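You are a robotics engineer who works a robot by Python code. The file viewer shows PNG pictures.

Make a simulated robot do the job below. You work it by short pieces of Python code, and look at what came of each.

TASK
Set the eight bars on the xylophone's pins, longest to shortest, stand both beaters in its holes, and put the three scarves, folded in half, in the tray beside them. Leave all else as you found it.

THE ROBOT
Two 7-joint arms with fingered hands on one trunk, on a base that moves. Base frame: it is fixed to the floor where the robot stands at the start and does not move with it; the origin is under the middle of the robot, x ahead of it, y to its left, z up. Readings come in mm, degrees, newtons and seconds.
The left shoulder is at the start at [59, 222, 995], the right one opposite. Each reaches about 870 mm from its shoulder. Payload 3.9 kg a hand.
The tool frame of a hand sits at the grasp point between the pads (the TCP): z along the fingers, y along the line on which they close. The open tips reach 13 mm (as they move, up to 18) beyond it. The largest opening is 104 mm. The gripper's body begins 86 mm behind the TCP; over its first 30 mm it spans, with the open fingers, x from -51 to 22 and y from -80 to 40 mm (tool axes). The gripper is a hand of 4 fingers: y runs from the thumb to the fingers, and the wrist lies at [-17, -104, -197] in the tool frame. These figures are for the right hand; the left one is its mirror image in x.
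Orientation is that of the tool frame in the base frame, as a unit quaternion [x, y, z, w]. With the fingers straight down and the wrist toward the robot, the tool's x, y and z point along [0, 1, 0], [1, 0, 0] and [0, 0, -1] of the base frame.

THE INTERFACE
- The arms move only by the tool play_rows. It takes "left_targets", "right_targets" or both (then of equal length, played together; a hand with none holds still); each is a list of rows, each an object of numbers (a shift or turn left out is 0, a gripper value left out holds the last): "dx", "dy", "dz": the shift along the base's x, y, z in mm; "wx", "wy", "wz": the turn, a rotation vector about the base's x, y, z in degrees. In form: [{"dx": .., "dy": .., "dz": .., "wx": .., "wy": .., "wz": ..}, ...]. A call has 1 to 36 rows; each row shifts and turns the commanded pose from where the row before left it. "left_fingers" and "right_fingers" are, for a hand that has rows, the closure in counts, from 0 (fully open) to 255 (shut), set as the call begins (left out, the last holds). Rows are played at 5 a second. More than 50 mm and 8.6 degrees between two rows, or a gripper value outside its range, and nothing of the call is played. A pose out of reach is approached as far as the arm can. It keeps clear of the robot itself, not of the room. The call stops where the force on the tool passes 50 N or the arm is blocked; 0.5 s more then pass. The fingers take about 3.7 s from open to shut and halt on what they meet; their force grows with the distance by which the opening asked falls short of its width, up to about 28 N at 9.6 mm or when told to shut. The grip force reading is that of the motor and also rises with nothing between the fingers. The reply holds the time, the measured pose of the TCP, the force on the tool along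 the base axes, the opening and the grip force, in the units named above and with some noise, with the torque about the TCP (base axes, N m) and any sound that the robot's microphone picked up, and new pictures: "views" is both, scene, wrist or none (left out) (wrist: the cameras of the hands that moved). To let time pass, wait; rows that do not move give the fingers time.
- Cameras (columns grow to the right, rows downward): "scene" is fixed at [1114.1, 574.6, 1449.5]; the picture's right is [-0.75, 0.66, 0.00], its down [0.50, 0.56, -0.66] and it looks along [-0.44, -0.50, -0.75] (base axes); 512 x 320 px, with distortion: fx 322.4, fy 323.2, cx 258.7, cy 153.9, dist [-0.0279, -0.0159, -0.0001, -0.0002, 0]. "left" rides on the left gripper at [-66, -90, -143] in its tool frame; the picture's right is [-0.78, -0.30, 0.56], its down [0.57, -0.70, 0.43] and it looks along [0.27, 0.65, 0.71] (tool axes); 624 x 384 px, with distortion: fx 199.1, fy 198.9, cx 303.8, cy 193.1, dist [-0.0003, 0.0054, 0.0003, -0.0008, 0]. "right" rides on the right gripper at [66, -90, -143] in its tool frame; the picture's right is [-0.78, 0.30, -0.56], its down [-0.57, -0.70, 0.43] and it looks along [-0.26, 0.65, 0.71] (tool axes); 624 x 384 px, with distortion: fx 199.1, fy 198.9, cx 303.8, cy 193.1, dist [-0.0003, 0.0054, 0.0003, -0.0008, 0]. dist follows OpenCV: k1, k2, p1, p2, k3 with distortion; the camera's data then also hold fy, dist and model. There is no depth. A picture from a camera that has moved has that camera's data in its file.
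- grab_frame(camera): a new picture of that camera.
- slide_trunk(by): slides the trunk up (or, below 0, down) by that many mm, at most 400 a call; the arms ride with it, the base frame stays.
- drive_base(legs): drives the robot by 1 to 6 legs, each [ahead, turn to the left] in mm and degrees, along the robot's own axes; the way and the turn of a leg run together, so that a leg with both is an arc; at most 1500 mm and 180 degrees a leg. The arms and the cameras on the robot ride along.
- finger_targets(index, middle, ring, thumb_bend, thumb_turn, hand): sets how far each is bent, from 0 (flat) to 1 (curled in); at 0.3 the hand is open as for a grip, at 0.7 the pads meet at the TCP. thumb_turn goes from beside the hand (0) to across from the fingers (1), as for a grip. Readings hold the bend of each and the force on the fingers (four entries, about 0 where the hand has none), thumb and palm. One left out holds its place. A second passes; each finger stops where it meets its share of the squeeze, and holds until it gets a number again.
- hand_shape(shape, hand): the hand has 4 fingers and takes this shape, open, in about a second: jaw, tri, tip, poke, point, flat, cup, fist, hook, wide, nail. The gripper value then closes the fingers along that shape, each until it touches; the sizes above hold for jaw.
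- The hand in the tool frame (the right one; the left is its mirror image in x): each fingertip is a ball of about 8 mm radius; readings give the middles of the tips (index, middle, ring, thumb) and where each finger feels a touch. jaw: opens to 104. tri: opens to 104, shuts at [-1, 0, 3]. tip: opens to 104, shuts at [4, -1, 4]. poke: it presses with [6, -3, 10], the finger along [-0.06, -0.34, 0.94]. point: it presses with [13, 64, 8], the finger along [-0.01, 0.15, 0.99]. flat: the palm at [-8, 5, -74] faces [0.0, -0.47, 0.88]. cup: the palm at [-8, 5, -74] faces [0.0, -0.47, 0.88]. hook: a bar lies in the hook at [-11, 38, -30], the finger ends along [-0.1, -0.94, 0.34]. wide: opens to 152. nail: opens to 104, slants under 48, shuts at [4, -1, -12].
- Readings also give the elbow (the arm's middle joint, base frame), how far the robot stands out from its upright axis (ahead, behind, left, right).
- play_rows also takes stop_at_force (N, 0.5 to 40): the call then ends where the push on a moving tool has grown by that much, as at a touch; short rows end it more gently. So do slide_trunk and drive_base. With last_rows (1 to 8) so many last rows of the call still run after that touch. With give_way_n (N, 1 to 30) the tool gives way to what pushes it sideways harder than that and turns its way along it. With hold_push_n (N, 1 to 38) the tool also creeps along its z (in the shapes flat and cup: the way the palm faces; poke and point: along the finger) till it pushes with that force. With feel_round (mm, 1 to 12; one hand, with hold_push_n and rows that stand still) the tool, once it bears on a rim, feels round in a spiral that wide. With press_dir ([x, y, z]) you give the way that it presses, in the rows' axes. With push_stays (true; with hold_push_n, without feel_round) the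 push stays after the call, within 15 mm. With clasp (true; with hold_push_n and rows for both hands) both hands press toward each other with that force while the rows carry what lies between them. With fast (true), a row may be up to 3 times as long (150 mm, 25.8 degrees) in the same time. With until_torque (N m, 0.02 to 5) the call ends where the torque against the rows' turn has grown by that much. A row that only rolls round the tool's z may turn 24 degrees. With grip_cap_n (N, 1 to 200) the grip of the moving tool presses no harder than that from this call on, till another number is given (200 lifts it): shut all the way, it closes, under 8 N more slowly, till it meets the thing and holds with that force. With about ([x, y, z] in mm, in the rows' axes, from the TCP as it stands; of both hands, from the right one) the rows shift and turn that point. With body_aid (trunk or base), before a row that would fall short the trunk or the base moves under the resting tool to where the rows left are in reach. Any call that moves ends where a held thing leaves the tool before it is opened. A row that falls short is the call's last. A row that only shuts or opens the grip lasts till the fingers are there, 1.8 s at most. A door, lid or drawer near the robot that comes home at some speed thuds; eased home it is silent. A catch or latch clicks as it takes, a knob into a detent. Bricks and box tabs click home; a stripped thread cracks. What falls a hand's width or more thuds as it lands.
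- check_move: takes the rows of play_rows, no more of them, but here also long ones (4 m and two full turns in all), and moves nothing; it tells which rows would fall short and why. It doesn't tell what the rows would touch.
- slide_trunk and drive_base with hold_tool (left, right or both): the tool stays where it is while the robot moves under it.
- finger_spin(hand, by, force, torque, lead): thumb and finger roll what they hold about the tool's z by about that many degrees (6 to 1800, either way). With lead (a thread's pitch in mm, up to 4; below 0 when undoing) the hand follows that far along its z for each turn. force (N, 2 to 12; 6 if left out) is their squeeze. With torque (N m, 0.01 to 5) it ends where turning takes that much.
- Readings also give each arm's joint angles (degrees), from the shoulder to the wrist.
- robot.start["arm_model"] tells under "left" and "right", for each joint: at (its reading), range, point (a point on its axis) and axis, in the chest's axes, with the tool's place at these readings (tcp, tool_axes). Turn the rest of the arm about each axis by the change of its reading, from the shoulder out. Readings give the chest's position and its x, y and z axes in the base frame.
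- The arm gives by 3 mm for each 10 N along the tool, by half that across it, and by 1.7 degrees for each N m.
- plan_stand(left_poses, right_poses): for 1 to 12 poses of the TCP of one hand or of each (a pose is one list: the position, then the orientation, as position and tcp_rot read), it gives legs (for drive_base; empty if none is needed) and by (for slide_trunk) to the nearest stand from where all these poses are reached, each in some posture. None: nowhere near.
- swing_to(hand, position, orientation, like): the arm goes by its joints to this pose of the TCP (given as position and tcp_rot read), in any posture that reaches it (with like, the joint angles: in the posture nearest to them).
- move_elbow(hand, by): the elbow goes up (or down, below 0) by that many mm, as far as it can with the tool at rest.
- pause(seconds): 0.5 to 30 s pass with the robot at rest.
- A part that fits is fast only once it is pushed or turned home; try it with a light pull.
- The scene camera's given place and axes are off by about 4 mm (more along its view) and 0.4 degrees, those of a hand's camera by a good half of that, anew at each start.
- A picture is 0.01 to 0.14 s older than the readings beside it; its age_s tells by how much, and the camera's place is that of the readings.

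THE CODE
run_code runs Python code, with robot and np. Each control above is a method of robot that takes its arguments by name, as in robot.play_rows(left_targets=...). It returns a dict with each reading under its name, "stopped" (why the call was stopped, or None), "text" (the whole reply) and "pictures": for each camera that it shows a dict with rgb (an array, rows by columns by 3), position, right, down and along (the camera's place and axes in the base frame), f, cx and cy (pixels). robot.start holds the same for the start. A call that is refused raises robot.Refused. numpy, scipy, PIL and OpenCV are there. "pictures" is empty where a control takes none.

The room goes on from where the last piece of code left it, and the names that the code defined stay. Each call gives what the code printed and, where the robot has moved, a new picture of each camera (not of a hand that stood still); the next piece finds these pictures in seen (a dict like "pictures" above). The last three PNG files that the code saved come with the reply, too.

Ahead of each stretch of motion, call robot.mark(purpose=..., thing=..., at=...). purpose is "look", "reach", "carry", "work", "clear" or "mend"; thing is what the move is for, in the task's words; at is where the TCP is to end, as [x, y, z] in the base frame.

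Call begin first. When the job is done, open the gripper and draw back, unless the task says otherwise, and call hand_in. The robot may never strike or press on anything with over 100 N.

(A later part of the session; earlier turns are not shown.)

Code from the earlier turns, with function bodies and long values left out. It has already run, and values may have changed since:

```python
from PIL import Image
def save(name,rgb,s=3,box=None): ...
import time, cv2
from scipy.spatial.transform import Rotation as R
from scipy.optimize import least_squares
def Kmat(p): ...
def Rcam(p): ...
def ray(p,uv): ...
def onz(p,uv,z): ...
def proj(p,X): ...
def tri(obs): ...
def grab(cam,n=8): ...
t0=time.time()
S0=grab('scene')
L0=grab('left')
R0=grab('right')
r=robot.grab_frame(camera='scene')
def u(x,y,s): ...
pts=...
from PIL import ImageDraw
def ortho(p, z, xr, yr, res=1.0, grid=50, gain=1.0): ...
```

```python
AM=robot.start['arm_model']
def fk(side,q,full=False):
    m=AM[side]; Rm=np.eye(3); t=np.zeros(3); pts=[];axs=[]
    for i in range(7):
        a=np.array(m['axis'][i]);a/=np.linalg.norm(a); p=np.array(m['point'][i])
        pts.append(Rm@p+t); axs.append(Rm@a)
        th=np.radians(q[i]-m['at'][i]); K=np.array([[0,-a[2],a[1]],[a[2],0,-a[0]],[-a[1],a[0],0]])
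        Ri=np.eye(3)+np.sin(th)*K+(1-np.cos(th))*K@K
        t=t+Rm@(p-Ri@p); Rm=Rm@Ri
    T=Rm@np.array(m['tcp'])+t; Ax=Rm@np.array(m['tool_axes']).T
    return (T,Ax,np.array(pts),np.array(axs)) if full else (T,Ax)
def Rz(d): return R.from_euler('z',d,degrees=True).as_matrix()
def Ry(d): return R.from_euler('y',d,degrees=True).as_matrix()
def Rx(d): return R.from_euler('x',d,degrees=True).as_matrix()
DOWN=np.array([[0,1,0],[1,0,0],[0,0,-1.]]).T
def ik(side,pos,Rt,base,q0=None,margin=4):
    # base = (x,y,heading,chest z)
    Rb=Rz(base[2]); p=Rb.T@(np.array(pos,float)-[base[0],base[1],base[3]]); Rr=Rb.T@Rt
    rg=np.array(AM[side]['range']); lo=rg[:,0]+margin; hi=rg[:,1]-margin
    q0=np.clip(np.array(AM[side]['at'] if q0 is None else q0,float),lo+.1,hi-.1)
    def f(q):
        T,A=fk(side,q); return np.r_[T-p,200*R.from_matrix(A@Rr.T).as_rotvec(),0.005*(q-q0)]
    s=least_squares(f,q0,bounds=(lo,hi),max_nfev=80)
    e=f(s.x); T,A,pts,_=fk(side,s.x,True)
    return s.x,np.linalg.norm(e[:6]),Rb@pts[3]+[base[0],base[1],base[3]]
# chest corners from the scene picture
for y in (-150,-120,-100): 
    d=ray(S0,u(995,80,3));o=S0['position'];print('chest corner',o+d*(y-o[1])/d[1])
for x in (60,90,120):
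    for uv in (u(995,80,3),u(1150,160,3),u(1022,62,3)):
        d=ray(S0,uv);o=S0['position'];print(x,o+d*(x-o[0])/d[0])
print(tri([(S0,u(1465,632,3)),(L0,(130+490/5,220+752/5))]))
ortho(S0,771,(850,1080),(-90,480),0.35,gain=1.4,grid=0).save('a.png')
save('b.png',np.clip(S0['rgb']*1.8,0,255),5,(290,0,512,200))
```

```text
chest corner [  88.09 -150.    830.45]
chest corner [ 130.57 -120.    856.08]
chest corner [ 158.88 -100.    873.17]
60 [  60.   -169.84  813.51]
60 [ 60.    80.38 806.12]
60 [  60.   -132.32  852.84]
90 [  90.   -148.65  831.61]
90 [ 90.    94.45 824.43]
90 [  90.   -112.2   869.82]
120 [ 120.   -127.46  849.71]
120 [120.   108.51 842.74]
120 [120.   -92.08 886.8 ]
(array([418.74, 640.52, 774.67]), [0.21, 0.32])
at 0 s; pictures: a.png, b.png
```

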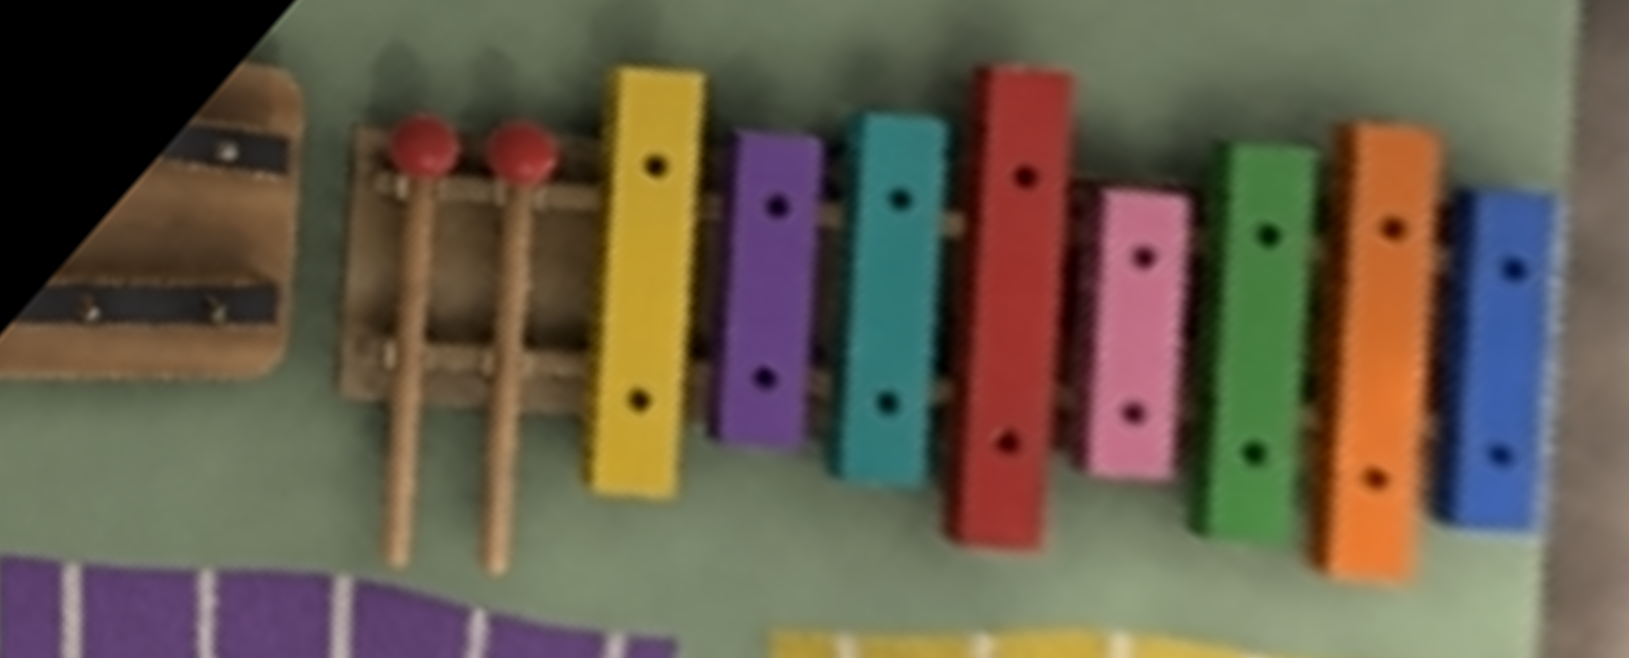

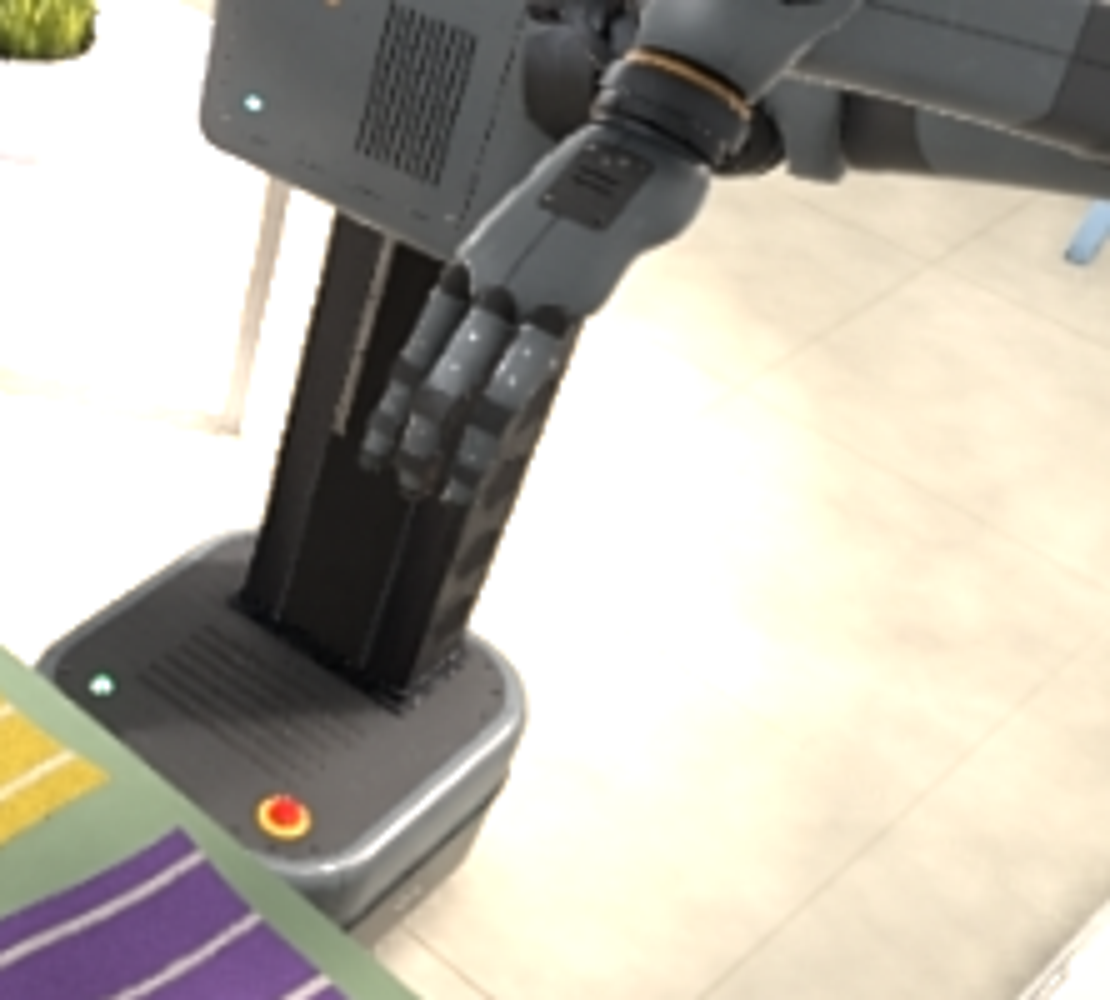

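```python
TH=-4.3
GL=Rz(-90+TH)@DOWN   # left hand, side grip
print(GL)
targets={'blue':(951,-45,768),'red':(968,123,768),'yel':(978,255,768),'slot8':(993,400,830),'slot1':(1017,725,830),'slot1lo':(1017,725,795)}
for base in [(450,224,-4,992),(500,224,-4,992),(520,224,-4,1040),(500,200,10,1020),(480,150,20,1020),(520,200,0,1020),(450,100,25,1020),(540,260,0,1020)]:
    print(base); q=None
    for k,t in targets.items():
        q,e,el=ik('left',t,GL,base,q if q is not None else [60,60,0,90,60,-60,0]); print('  ',k,q.round(0),round(e,1),el.round(0))
qG=R.from_matrix(GL).as_quat()
r=robot.plan_stand(left_poses=[list(map(float,list(t)+list(qG))) for t in targets.values()]); print(r['text'])
```

```text
[[ 1.   -0.07  0.  ]
 [-0.07 -1.    0.  ]
 [ 0.    0.   -1.  ]]
(450, 224, -4, 992)
   blue [ 66.   3. -49.  76.  68. -73. -19.] 0.0 [808. 358. 887.]
   red [ 51.  25. -40. 101.  73. -82. -24.] 0.0 [793. 492. 848.]
   yel [ 40.  39. -27. 109.  82. -87. -34.] 0.0 [753. 575. 841.]
   slot8 [ 36.  52. -10. 106.  97. -99. -44.] 0.0 [727. 632. 873.]
   slot1 [  57.   73.  -33.   46.  112. -111.  -97.] 0.0 [728. 669. 998.]
   slot1lo [  53.   72.  -33.   46.  112. -108.  -99.] 0.0 [727. 669. 984.]
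(500, 224, -4, 992)
   blue [ 63.   7. -54.  88.  65. -72. -10.] 0.0 [858. 378. 876.]
   red [ 48.  30. -43. 113.  73. -79. -16.] 0.0 [834. 517. 844.]
   yel [ 35.  45. -28. 121.  84. -84. -28.] 0.0 [781. 604. 842.]
   slot8 [ 28.  57.  -5. 118. 101. -96. -40.] 0.0 [742. 659. 871.]
   slot1 [  33.   79.  -10.   66.  113. -111.  -89.] 0.0 [716. 704. 972.]
   slot1lo [  30.   77.  -10.   67.  112. -108.  -92.] 0.0 [713. 703. 959.]
(520, 224, -4, 1040)
   blue [ 59.   7. -59.  90.  61. -68.  -9.] 0.0 [867. 387. 900.]
   red [ 44.  32. -49. 115.  69. -73. -16.] 0.0 [839. 531. 878.]
   yel [ 31.  49. -35. 124.  81. -76. -29.] 0.0 [782. 622. 889.]
   slot8 [ 20.  62.  -9. 122. 101. -87. -43.] 0.0 [730. 679. 923.]
   slot1 [  20.   73.    3.   73.  106. -111.  -89.] 0.0 [715. 705. 976.]
   slot1lo [  19.   71.    2.   72.  104. -108.  -92.] 0.0 [713. 702. 963.]
(500, 200, 10, 1020)
   blue [ 71.  -5. -61.  76.  74. -66. -19.] 0.0 [813. 368. 926.]
   red [ 59.  21. -55. 101.  78. -73. -25.] 0.0 [795. 510. 897.]
   yel [ 50.  37. -46. 108.  87. -78. -36.] 0.0 [749. 593. 895.]
   slot8 [ 48.  51. -31. 105. 102. -89. -49.] 0.0 [712. 651. 931.]
   slot1 [  66.   58.  -38.   42.  105. -111. -101.] 0.0 [ 735.  654. 1012.]
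   slot1lo [  63.   56.  -39.   41.  104. -108. -104.] 0.0 [736. 652. 998.]
(480, 150, 20, 1020)
   blue [ 73. -12. -59.  68.  78. -69. -31.] 0.0 [757. 333. 933.]
   red [ 62.  12. -54.  89.  82. -77. -37.] 0.0 [738. 462. 903.]
   yel [ 57.  26. -46.  93.  89. -83. -48.] 0.0 [703. 532. 900.]
   slot8 [ 59.  37. -36.  86.  99. -96. -59.] 0.0 [685. 580. 938.]
   slot1 [  80.   39.  -39.   21.   91. -106. -113.] 43.3 [ 716.  568. 1037.]
   slot1lo [  77.   38.  -40.   21.   91. -103. -115.] 44.0 [ 716.  568. 1022.]
(520, 200, 0, 1020)
   blue [ 60.   6. -58.  92.  64. -70. -10.] 0.0 [858. 381. 888.]
   red [ 46.  31. -48. 115.  72. -76. -18.] 0.0 [825. 520. 865.]
   yel [ 34.  47. -33. 122.  84. -80. -31.] 0.0 [768. 604. 870.]
   slot8 [ 27.  59. -11. 118. 102. -92. -45.] 0.0 [725. 657. 905.]
   slot1 [  37.   75.  -14.   63.  110. -111.  -94.] 0.0 [722. 684. 988.]
   slot1lo [  34.   73.  -15.   63.  109. -108.  -96.] 0.0 [721. 683. 975.]
(450, 100, 25, 1020)
   blue [ 75. -15. -55.  59.  81. -72. -41.] 0.0 [711. 290. 943.]
   red [ 66.   6. -50.  77.  85. -81. -48.] 0.0 [694. 407. 915.]
   yel [ 62.  18. -44.  77.  90. -88. -59.] 0.0 [670. 467. 916.]
   slot8 [  70.   26.  -37.   62.   97. -100.  -73.] 0.0 [670. 500. 968.]
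   slot1 [  82.   35.  -43.   21.   91.  -96. -116.] 90.9 [ 664.  521. 1040.]
   slot1lo [  79.   34.  -44.   21.   91.  -93. -117.] 91.3 [ 664.  521. 1025.]
(540, 260, 0, 1020)
   blue [ 68.  -1. -63.  83.  65. -65.  -6.] 0.0 [880. 393. 913.]
   red [ 54.  26. -56. 112.  70. -71. -11.] 0.0 [869. 546. 882.]
   yel [ 42.  45. -44. 124.  80. -73. -22.] 0.0 [817. 647. 885.]
   slot8 [ 32.  61. -20. 125. 101. -83. -37.] 0.0 [758. 717. 921.]
   slot1 [  21.   74.   -0.   84.  112. -107.  -82.] 0.0 [703. 754. 963.]
   slot1lo [  19.   72.   -2.   84.  110. -104.  -84.] 0.0 [700. 752. 950.]
legs: [[0.0, 26.6], [670.8, 0.0], [0.0, -26.6]]
by: 0.0
at 0 s; pictures: scene
```

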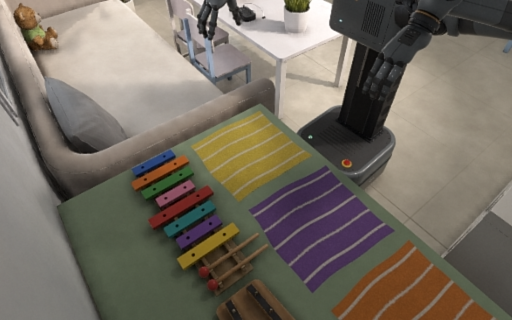

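```python
def ik_best(side,pos,Rt,base,q0=None,elbow_min=900):
    Rb=Rz(base[2]); o=np.array([base[0],base[1],base[3]]); p=Rb.T@(np.array(pos,float)-o); Rr=Rb.T@Rt
    rg=np.array(AM[side]['range']); lo=rg[:,0]; hi=rg[:,1]; mid=(lo+hi)/2; half=(hi-lo)/2
    q0=np.clip(np.array(q0 if q0 is not None else [45,50,-20,95,80,-80,-30],float),lo+.5,hi-.5)
    def f(q):
        T,A,pts,_=fk(side,q,True); m=np.minimum(q-lo,hi-q)
        return np.r_[T-p,200*R.from_matrix(A@Rr.T).as_rotvec(),0.05*np.maximum(0,35-m),0.03*max(0,elbow_min-(pts[3][2]+base[3]))]
    s=least_squares(f,q0,bounds=(lo,hi),max_nfev=60)
    e=f(s.x); T,A,pts,_=fk(side,s.x,True)
    return s.x,np.linalg.norm(e[:6]),Rb@pts[3]+o,np.minimum(s.x-lo,hi-s.x).min()
for base in [(530,270,0,992),(530,270,0,1060),(530,270,0,1120),(530,270,-10,1060),(530,270,10,1060),(530,310,0,1060),(500,270,0,1060),(500,310,-10,1060)]:
    print(base); q=None
    for k,t in targets.items():
        if k in('red','yel','slot8'): continue
        q,e,el,m=ik_best('left',t,GL,base); print('  ',k,q.round(0),round(e,1),el.round(0),round(m))
```

```text
(530, 270, 0, 992)
   blue [102.   7. -87.  80. 104. -38.  -5.] 0.0 [ 893.  390. 1048.] 30
   slot1 [ 54.  95. -52.  82. 137. -92. -90.] 0.0 [ 697.  766. 1049.] 23
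   slot1lo [ 48.  93. -49.  83. 135. -89. -92.] 0.0 [ 698.  767. 1034.] 26
(530, 270, 0, 1060)
   blue [ 92.   3. -89.  77.  95. -37.  -5.] 0.0 [ 893.  387. 1062.] 26
   slot1 [ 45.  91. -48.  82. 133. -87. -94.] 0.0 [ 701.  768. 1089.] 28
   slot1lo [ 42.  88. -49.  81. 131. -84. -96.] 0.0 [ 705.  767. 1075.] 31
(530, 270, 0, 1120)
   blue [ 84.  -2. -90.  71.  89. -36.  -8.] 0.0 [ 883.  380. 1075.] 21
   slot1 [ 41.  86. -50.  80. 130. -82. -98.] 0.0 [ 710.  766. 1124.] 33
   slot1lo [ 36.  82. -46.  77. 126. -82. -99.] 0.0 [ 713.  763. 1099.] 33
(530, 270, -10, 1060)
   blue [ 76.  16. -79.  89.  74. -47.   5.] 0.0 [ 931.  405. 1005.] 39
   slot1 [-11.  96.   5.  84. 133. -88. -95.] 0.0 [ 702.  759. 1087.] 27
   slot1lo [ -7.  94.  -2.  84. 132. -85. -97.] 0.0 [ 707.  759. 1074.] 30
(530, 270, 10, 1060)
   blue [ 96. -13. -86.  62. 105. -40. -18.] 0.0 [ 841.  371. 1056.] 10
   slot1 [ 68.  76. -69.  74. 133. -87. -94.] 0.0 [ 702.  765. 1089.] 28
   slot1lo [ 65.  74. -69.  73. 131. -85. -96.] 0.0 [ 706.  763. 1074.] 30
(530, 310, 0, 1060)
   blue [ 94.  -7. -87.  64. 100. -39. -10.] 0.0 [ 872.  382. 1056.] 16
   slot1 [ 40.  91. -42.  90. 131. -83. -88.] 0.0 [ 695.  810. 1084.] 32
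   slot1lo [ 37.  88. -43.  89. 129. -81. -90.] 0.0 [ 699.  809. 1069.] 34
(500, 270, 0, 1060)
   blue [ 92.   1. -87.  69. 101. -39. -14.] 0.0 [ 859.  377. 1058.] 24
   slot1 [ 56.  86. -59.  74. 133. -88. -95.] 0.0 [ 703.  756. 1088.] 27
   slot1lo [ 53.  83. -59.  73. 132. -86. -97.] 0.0 [ 708.  755. 1073.] 29
(500, 310, -10, 1060)
   blue [ 90.   8. -89.  72.  96. -37.  -5.] 0.0 [ 890.  387. 1059.] 31
   slot1 [  7.  95. -10.  86. 132. -85. -90.] 0.0 [ 696.  794. 1082.] 30
   slot1lo [  9.  92. -15.  86. 130. -82. -92.] 0.0 [ 700.  793. 1069.] 33
at 0 s; pictures: none, as the robot has not moved
```

```python
f=onz(S0,u(1012,258,3),0); print('leg foot',f)
d=ray(S0,u(1038,108,3));o=S0['position']; t=((f[:2]-o[:2])@d[:2])/(d[:2]@d[:2]); print('top',o+t*d); zt=(o+t*d)[2]
print('corner',onz(S0,u(845,178,3),zt),'plant',onz(S0,u(888,88,3),zt))
ST=dict(robot.start)
def upd(r):
    for k,v in r.items():
        if k not in('pictures',): ST[k]=v
    return r
def pose(h): return np.array(ST[h+'_position'],float),R.from_quat(ST[h+'_tcp_rot']).as_matrix()
def rows_from(Ps,Rs):
    out=[]
    for i in range(1,len(Ps)):
        d=Ps[i]-Ps[i-1]; w=np.degrees(R.from_matrix(Rs[i]@Rs[i-1].T).as_rotvec())
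        out.append(dict(dx=float(d[0]),dy=float(d[1]),dz=float(d[2]),wx=float(w[0]),wy=float(w[1]),wz=float(w[2])))
    return out
def plan(p0,R0_,wps,v=35,w=7,n=None,blend=25,ease=True):
    # polyline with rounded corners, eased; wps: list of (pos, R or None)
    Ps=[np.array(p0,float)];Rs=[R0_]
    for p,Rr in wps:
        Ps.append(np.array(p,float)); Rs.append(Rs[-1] if Rr is None else Rr)
    dP=[];dR=[];ss=[0]
    for i in range(1,len(Ps)):
        ang=np.degrees(R.from_matrix(Rs[i]@Rs[i-1].T).magnitude())
        ss.append(ss[-1]+max(np.linalg.norm(Ps[i]-Ps[i-1])/v,ang/w,1e-6))
    ss=np.array(ss); L=ss[-1]
    def at(s):
        s=min(max(s,0),L); i=min(np.searchsorted(ss,s,side='right')-1,len(ss)-2); a=(s-ss[i])/(ss[i+1]-ss[i])
        return Ps[i]+a*(Ps[i+1]-Ps[i]), R.from_rotvec(a*R.from_matrix(Rs[i+1]@Rs[i].T).as_rotvec()).as_matrix()@Rs[i]
    N=n or max(1,int(np.ceil(L+(2 if ease and L>1 else 0))))
    wt=np.ones(N)
    if ease and N>=3:
        k=min(2,(N-1)//2)
        for j in range(k): wt[j]=wt[N-1-j]=(j+1)/(k+1)
    S=np.r_[0,np.cumsum(wt)]/wt.sum()*L
    oP=[];oR=[]
    for s in S:
        b=min(blend/v,s,L-s); p=np.mean([at(s+x)[0] for x in np.linspace(-b,b,9)],0)
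        oP.append(p);oR.append(at(s)[1])
    return rows_from(oP,oR)
def brief(r,hs=('left',)):
    s='t %.1f stopped %s'%(r.get('t',-1),r.get('stopped'))
    for h in hs:
        if h+'_position' in r:
            s+='\n %s p %s F %s T %s w %.1f g %.1f q %s elb %s'%(h,np.array(r[h+'_position']),np.array(r[h+'_ft_force']),np.array(r[h+'_torque']),r[h+'_width'],r[h+'_grasp_force'],np.round(r[h+'_joint angles']),np.round(r[h+'_elbow']))
    print(s)
def both(a,b,**kw):
    ra=plan(*pose('left'),a,**kw); rb=plan(*pose('right'),b,**kw); n=max(len(ra),len(rb))
    return plan(*pose('left'),a,n=n,**kw),plan(*pose('right'),b,n=n,**kw)
ra,rb=both([((500,-20,960),Rz(-88)@DOWN)],[((380,-400,990),DOWN)])
print(len(ra)); r=robot.check_move(left_targets=ra,right_targets=rb); print(r['text'])
```

```text
leg foot [-614.56 -505.36    0.  ]
top [-607.21 -516.96  394.85]
corner [ -98.88 -595.33  394.85] plant [-424.28 -792.68  394.85]
15
every row is in reach
left fingertips at the last pose, as now bent (base frame): [[490.0, -80.0, 957.0], [513.0, -80.0, 956.0], [537.0, -79.0, 960.0], [498.0, 40.0, 959.0]]
right fingertips at the last pose, as now bent (base frame): [[439.0, -388.0, 987.0], [440.0, -411.0, 986.0], [439.0, -435.0, 990.0], [320.0, -400.0, 989.0]]
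at 0 s; pictures: scene
```

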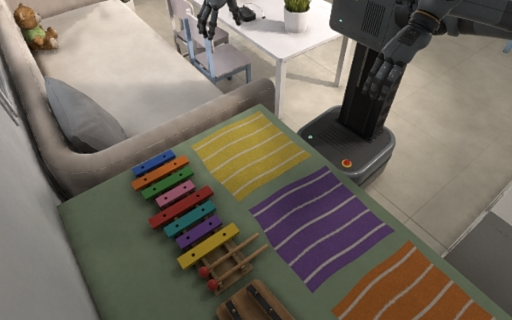

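```python
robot.mark(purpose='reach',thing='longest bar',at=[968,123,860])
r=upd(robot.slide_trunk(by=65)); 
r=upd(robot.drive_base(legs=[[0,30.5]])); brief(r,('left','right')); print(r['robot x, y, heading'],r['chest position'],r['chest axes'])
L1=grab('left');R1=grab('right')
save('a.png',np.clip(L1['rgb']*1.3,0,255),2.5); save('b.png',np.clip(R1['rgb']*1.3,0,255),2.5)
ortho(L1,748,(500,1300),(100,1150),0.8,gain=1.4).save('c.png')
```

```text
t 3.6 stopped None
 left p [ 246.6  480.7 1037.8] F [0.3 0.4 0.3] T [-0.06  0.07 -0.02] w 103.8 g 0.1 q [-32. 102.  59. 136.  91. -75.  50.] elb [-190.  470. 1138.]
 right p [ 591.8  118.2 1025.6] F [0.1 0.  0.1] T [0.   0.01 0.01] w 103.7 g 0.0 q [ 56.  63. -26. 121.  62. -98.  54.] elb [ 459. -241. 1032.]
[0.0, -0.8, 30.3] [0.0, 0.4, 1057.6] [[0.8651, 0.5016, -0.0001], [-0.5016, 0.8651, -0.0004], [-0.0002, 0.0004, 1.0]]
at 4 s; pictures: scene, right, left, a.png, b.png, c.png
```

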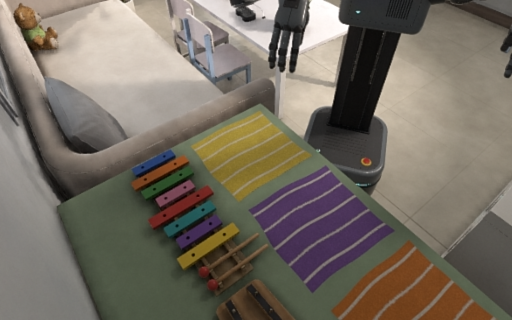

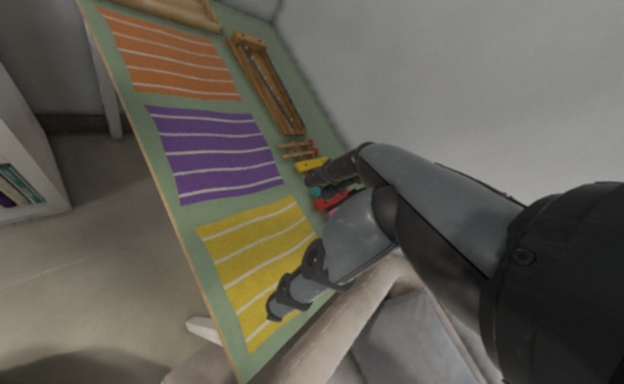

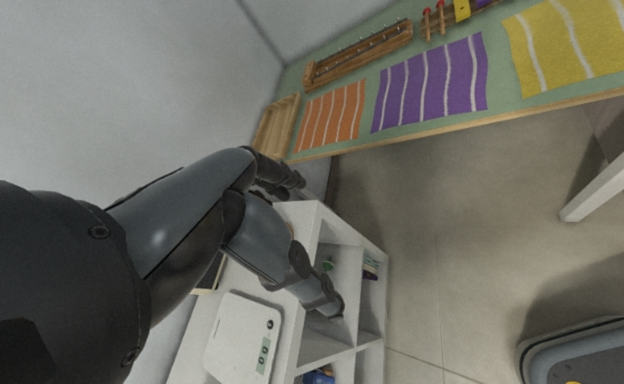

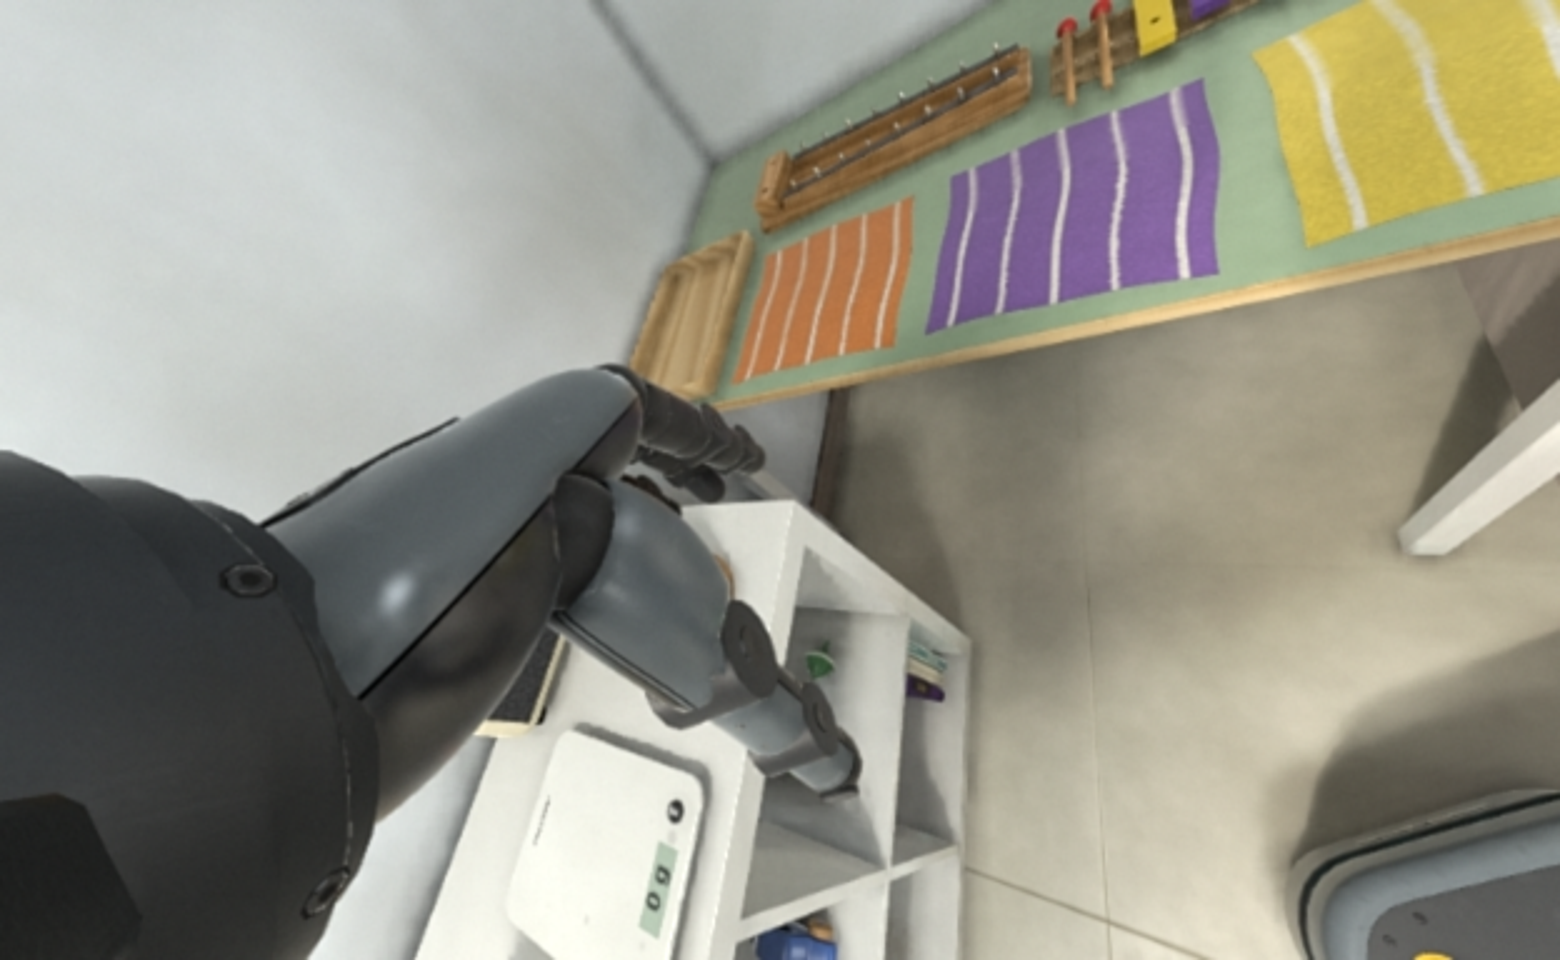

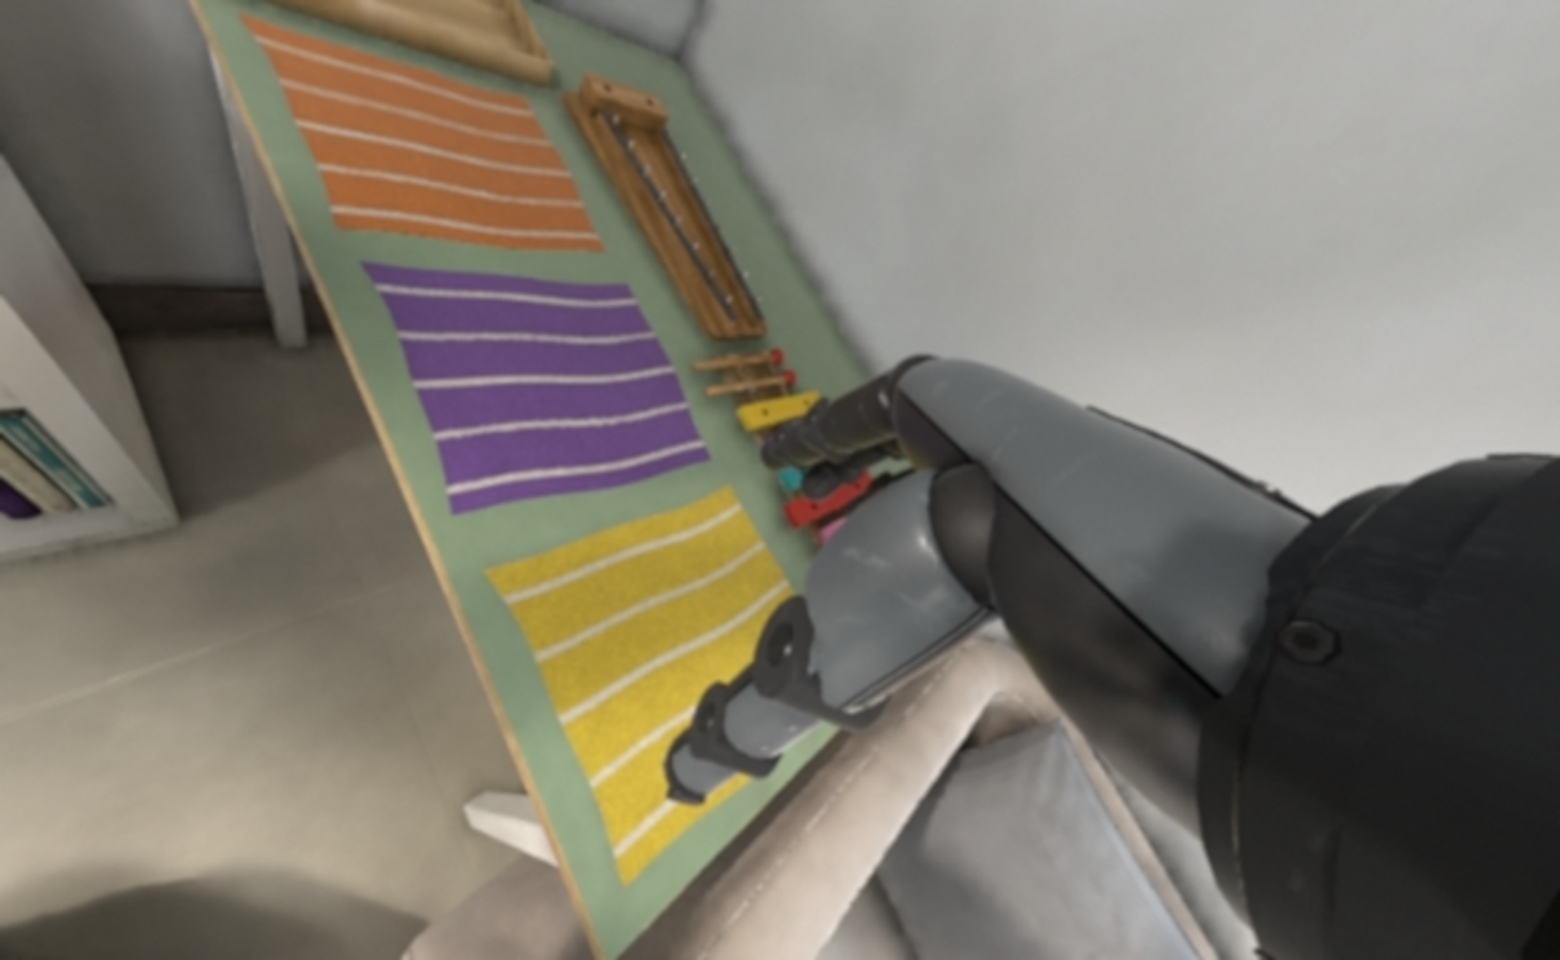

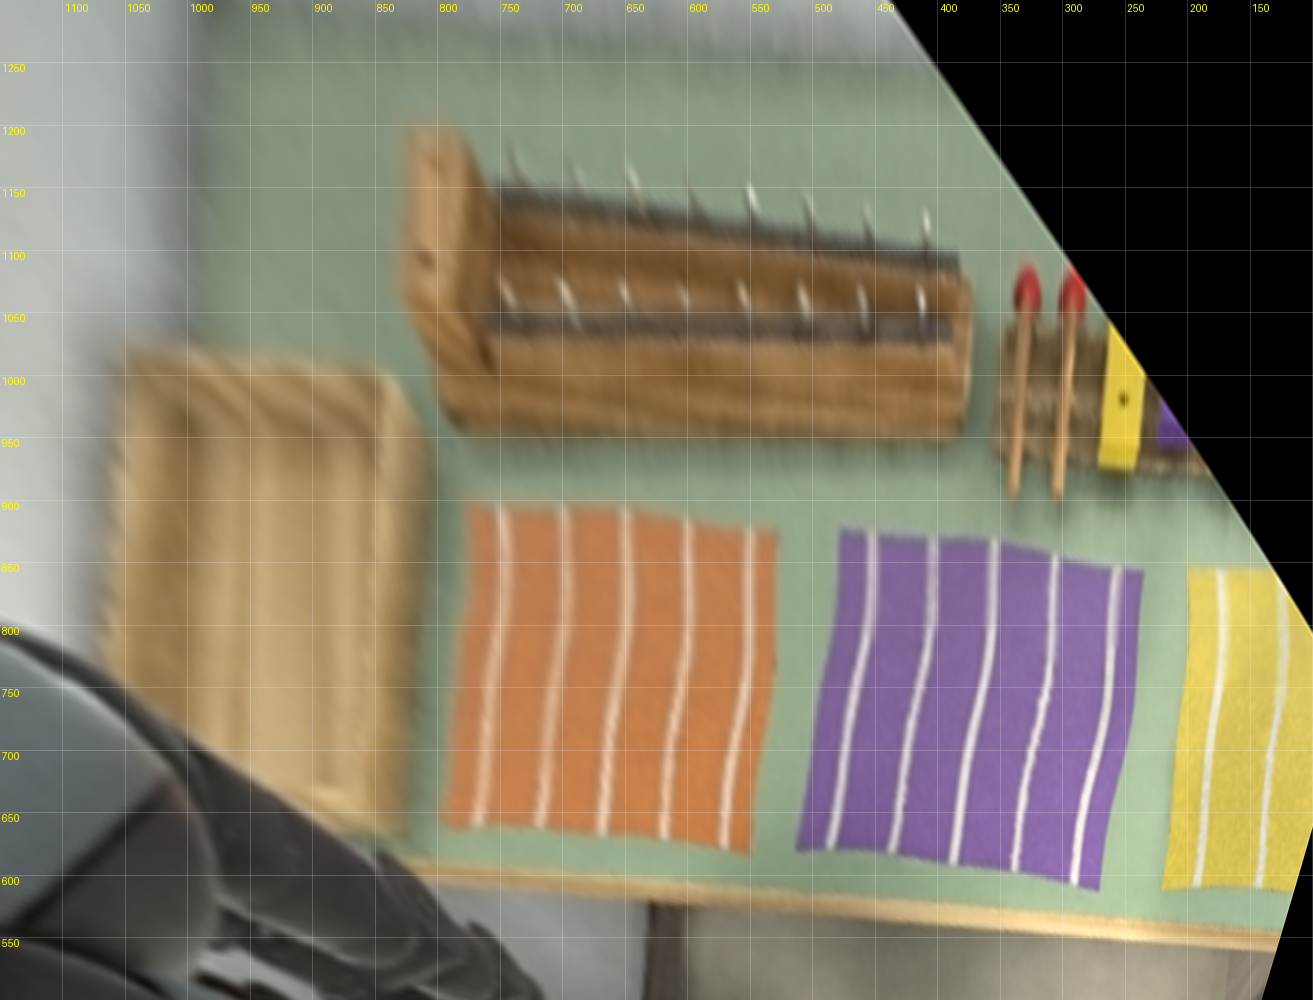

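```python
hd=30.1
def rob2w(p,hd,o=(0,0)): return Rz(hd)@np.array(p,float)+[o[0],o[1],0]
r=upd(robot.hand_shape(shape='tri',hand='left')); print(r['left_fingertips'],r['left_bend'],r['left_width'])
ra,rb=both([(rob2w((490,-20,960),hd),Rz(hd-88)@DOWN)],[(rob2w((380,-400,1010),hd),Rz(hd)@DOWN)])
r=upd(robot.play_rows(left_targets=ra,right_targets=rb,left_fingers=170)); brief(r,('left','right')); print(r['left_fingertips'],r['left_bend'],r['stands out'])
```

```text
[[-12.8, 58.8, 3.0], [11.3, 59.9, 3.9], [30.3, -6.4, -49.6], [0.6, -60.1, 1.3]] [0.3, 0.3, 0.93, 0.3, 0.98] 103.9
t 9.2 stopped None
 left p [433.8 227.9 960.1] F [0.2 0.1 0.5] T [ 0.02  0.03 -0.03] w 35.6 g 0.1 q [ 65.  46. -40. 114.  95. -80. -12.] elb [ 109.  483. 1019.]
 right p [ 529.7 -155.  1009.5] F [-0.1  0.   0.1] T [-0.01  0.   -0.01] w 103.7 g 0.1 q [ -15.   65.   53.  141.   82. -100.   28.] elb [ 281. -409.  958.]
[[-9.4, 25.7, 3.9], [11.2, 25.2, 4.2], [30.7, -7.1, -53.8], [0.1, -25.7, 2.7]] [0.57, 0.57, 0.95, 0.56, 1.0] [550.0, 240.0, 440.0, 570.0]
at 9 s; pictures: scene, right, left
```

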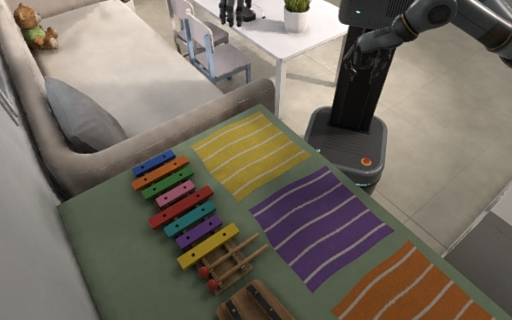

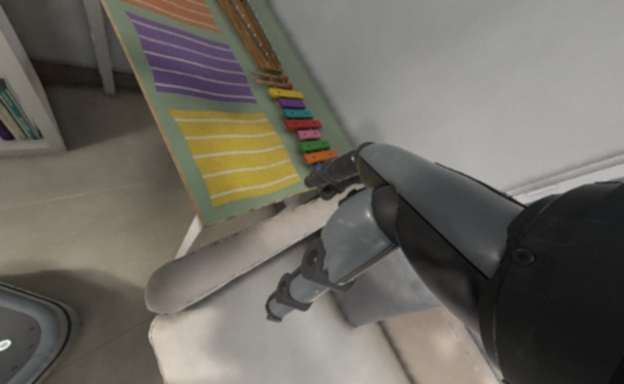

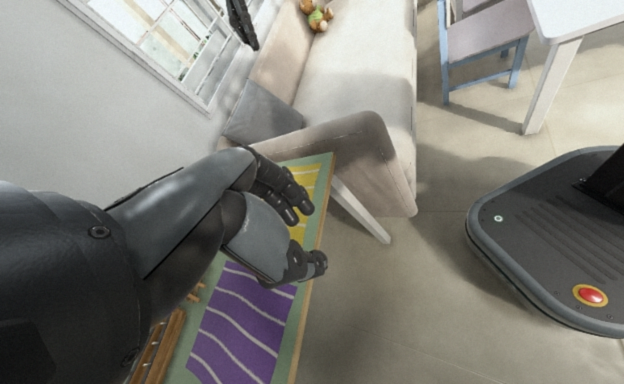

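```python
save('a.png',np.clip(L1['rgb']*1.5,0,255),8,(220,150,360,290))
for uv in [(288,222),(293,232),(293,241)]: print(onz(L1,uv,775),onz(L1,uv,800))
print(onz(L1,u(793,501,2.5),775))
for z in (775,850,950): print(z,proj(S0,[350,700,z]),proj(L0,[350,700,z]),proj(L1,[350,720,z]),proj(R1,[350,700,z]))
save('b.png',np.clip(R1['rgb']*2,0,255),5,(0,0,140,240))
```

```text
[362.42 734.58 775.  ] [352.55 712.61 800.  ]
[332.95 710.95 775.  ] [324.9  690.43 800.  ]
[308.81 706.1  775.  ] [302.24 685.88 800.  ]
[417.98 647.08 775.  ]
775 [522.12 209.46] [206.08 432.97] [291.37 226.01] [-299.64  -86.2 ]
850 [541.09 192.  ] [159.9 456.5] [273.01 216.63] [-601.11 -308.56]
950 [570.23 164.37] [ 57.64 512.46] [241.21 200.39] [-2999.3  -2121.88]
at 9 s; pictures: a.png, b.png
```

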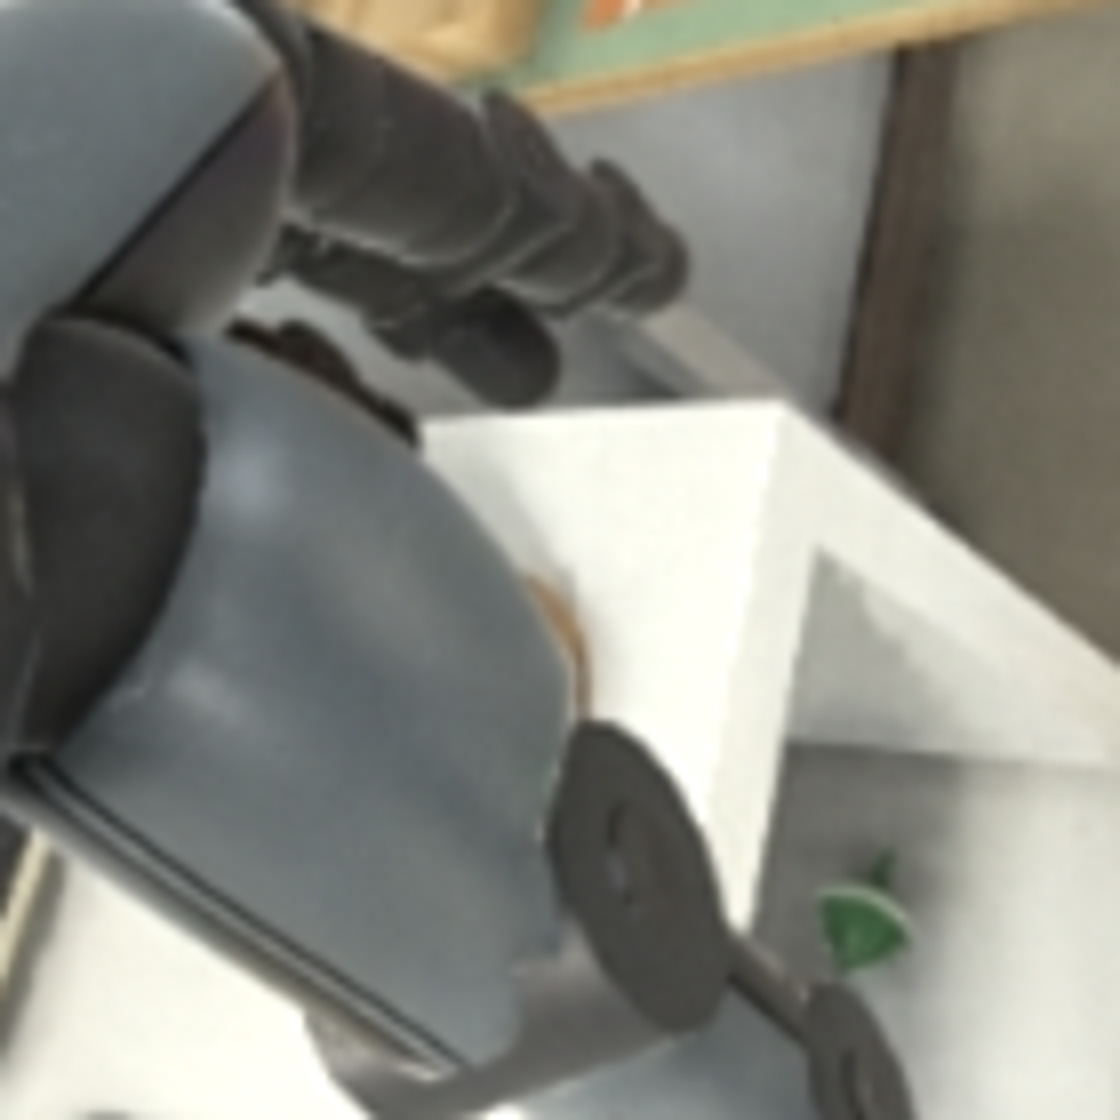

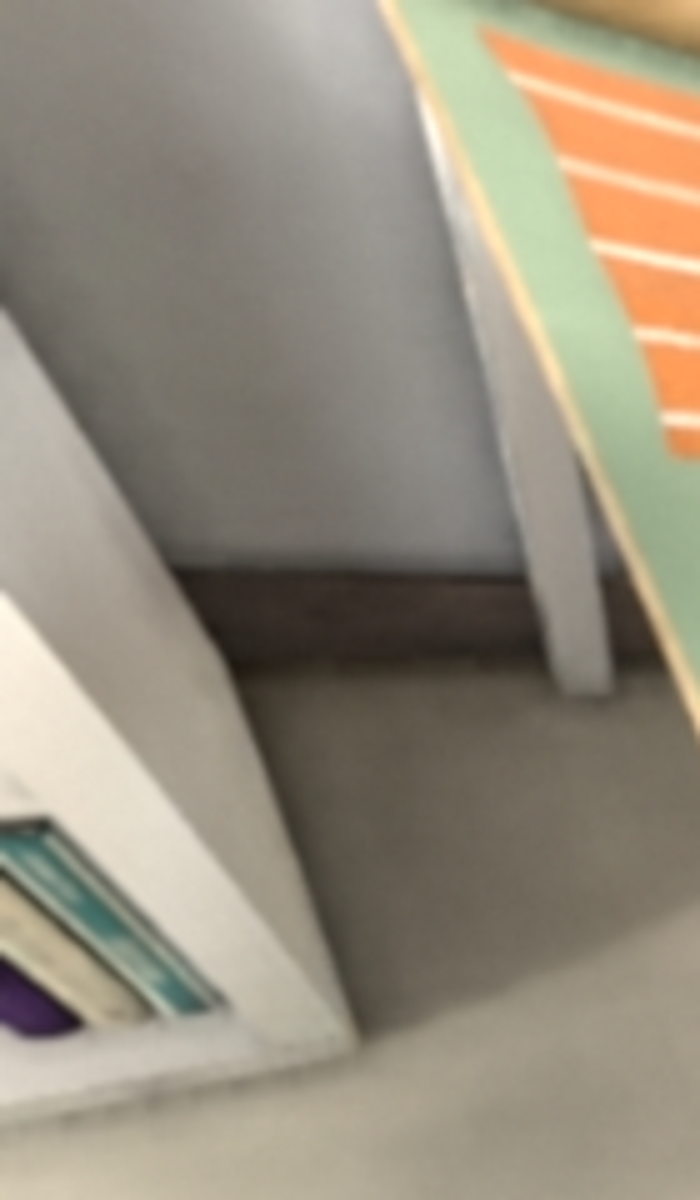

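```python
r=upd(robot.drive_base(legs=[[590,-3]])); brief(r,('left','right')); print(r['robot x, y, heading'],r['chest position'],r['chest axes'])
L2=grab('left');R2=grab('right')
save('a.png',np.clip(L2['rgb']*1.3,0,255),2.5); save('b.png',np.clip(R2['rgb']*1.3,0,255),2.5)
```

```text
t 12.6 stopped None
 left p [971.4 469.4 960.3] F [ 0.1 -0.3  0.3] T [ 0.05  0.01 -0.01] w 35.6 g 0.1 q [ 65.  46. -40. 114.  95. -79. -12.] elb [ 668.  749. 1019.]
 right p [1036.5   79.9 1010.1] F [0.1 0.  0.2] T [-0.01  0.02  0.  ] w 103.7 g 0.0 q [ -15.   65.   53.  141.   82. -100.   28.] elb [ 769. -153.  958.]
[525.6, 276.1, 25.3] [521.1, 276.2, 1057.2] [[0.9018, 0.4322, 0.0005], [-0.4322, 0.9018, 0.0], [-0.0004, -0.0002, 1.0]]
at 13 s; pictures: scene, right, left, a.png, b.png
```

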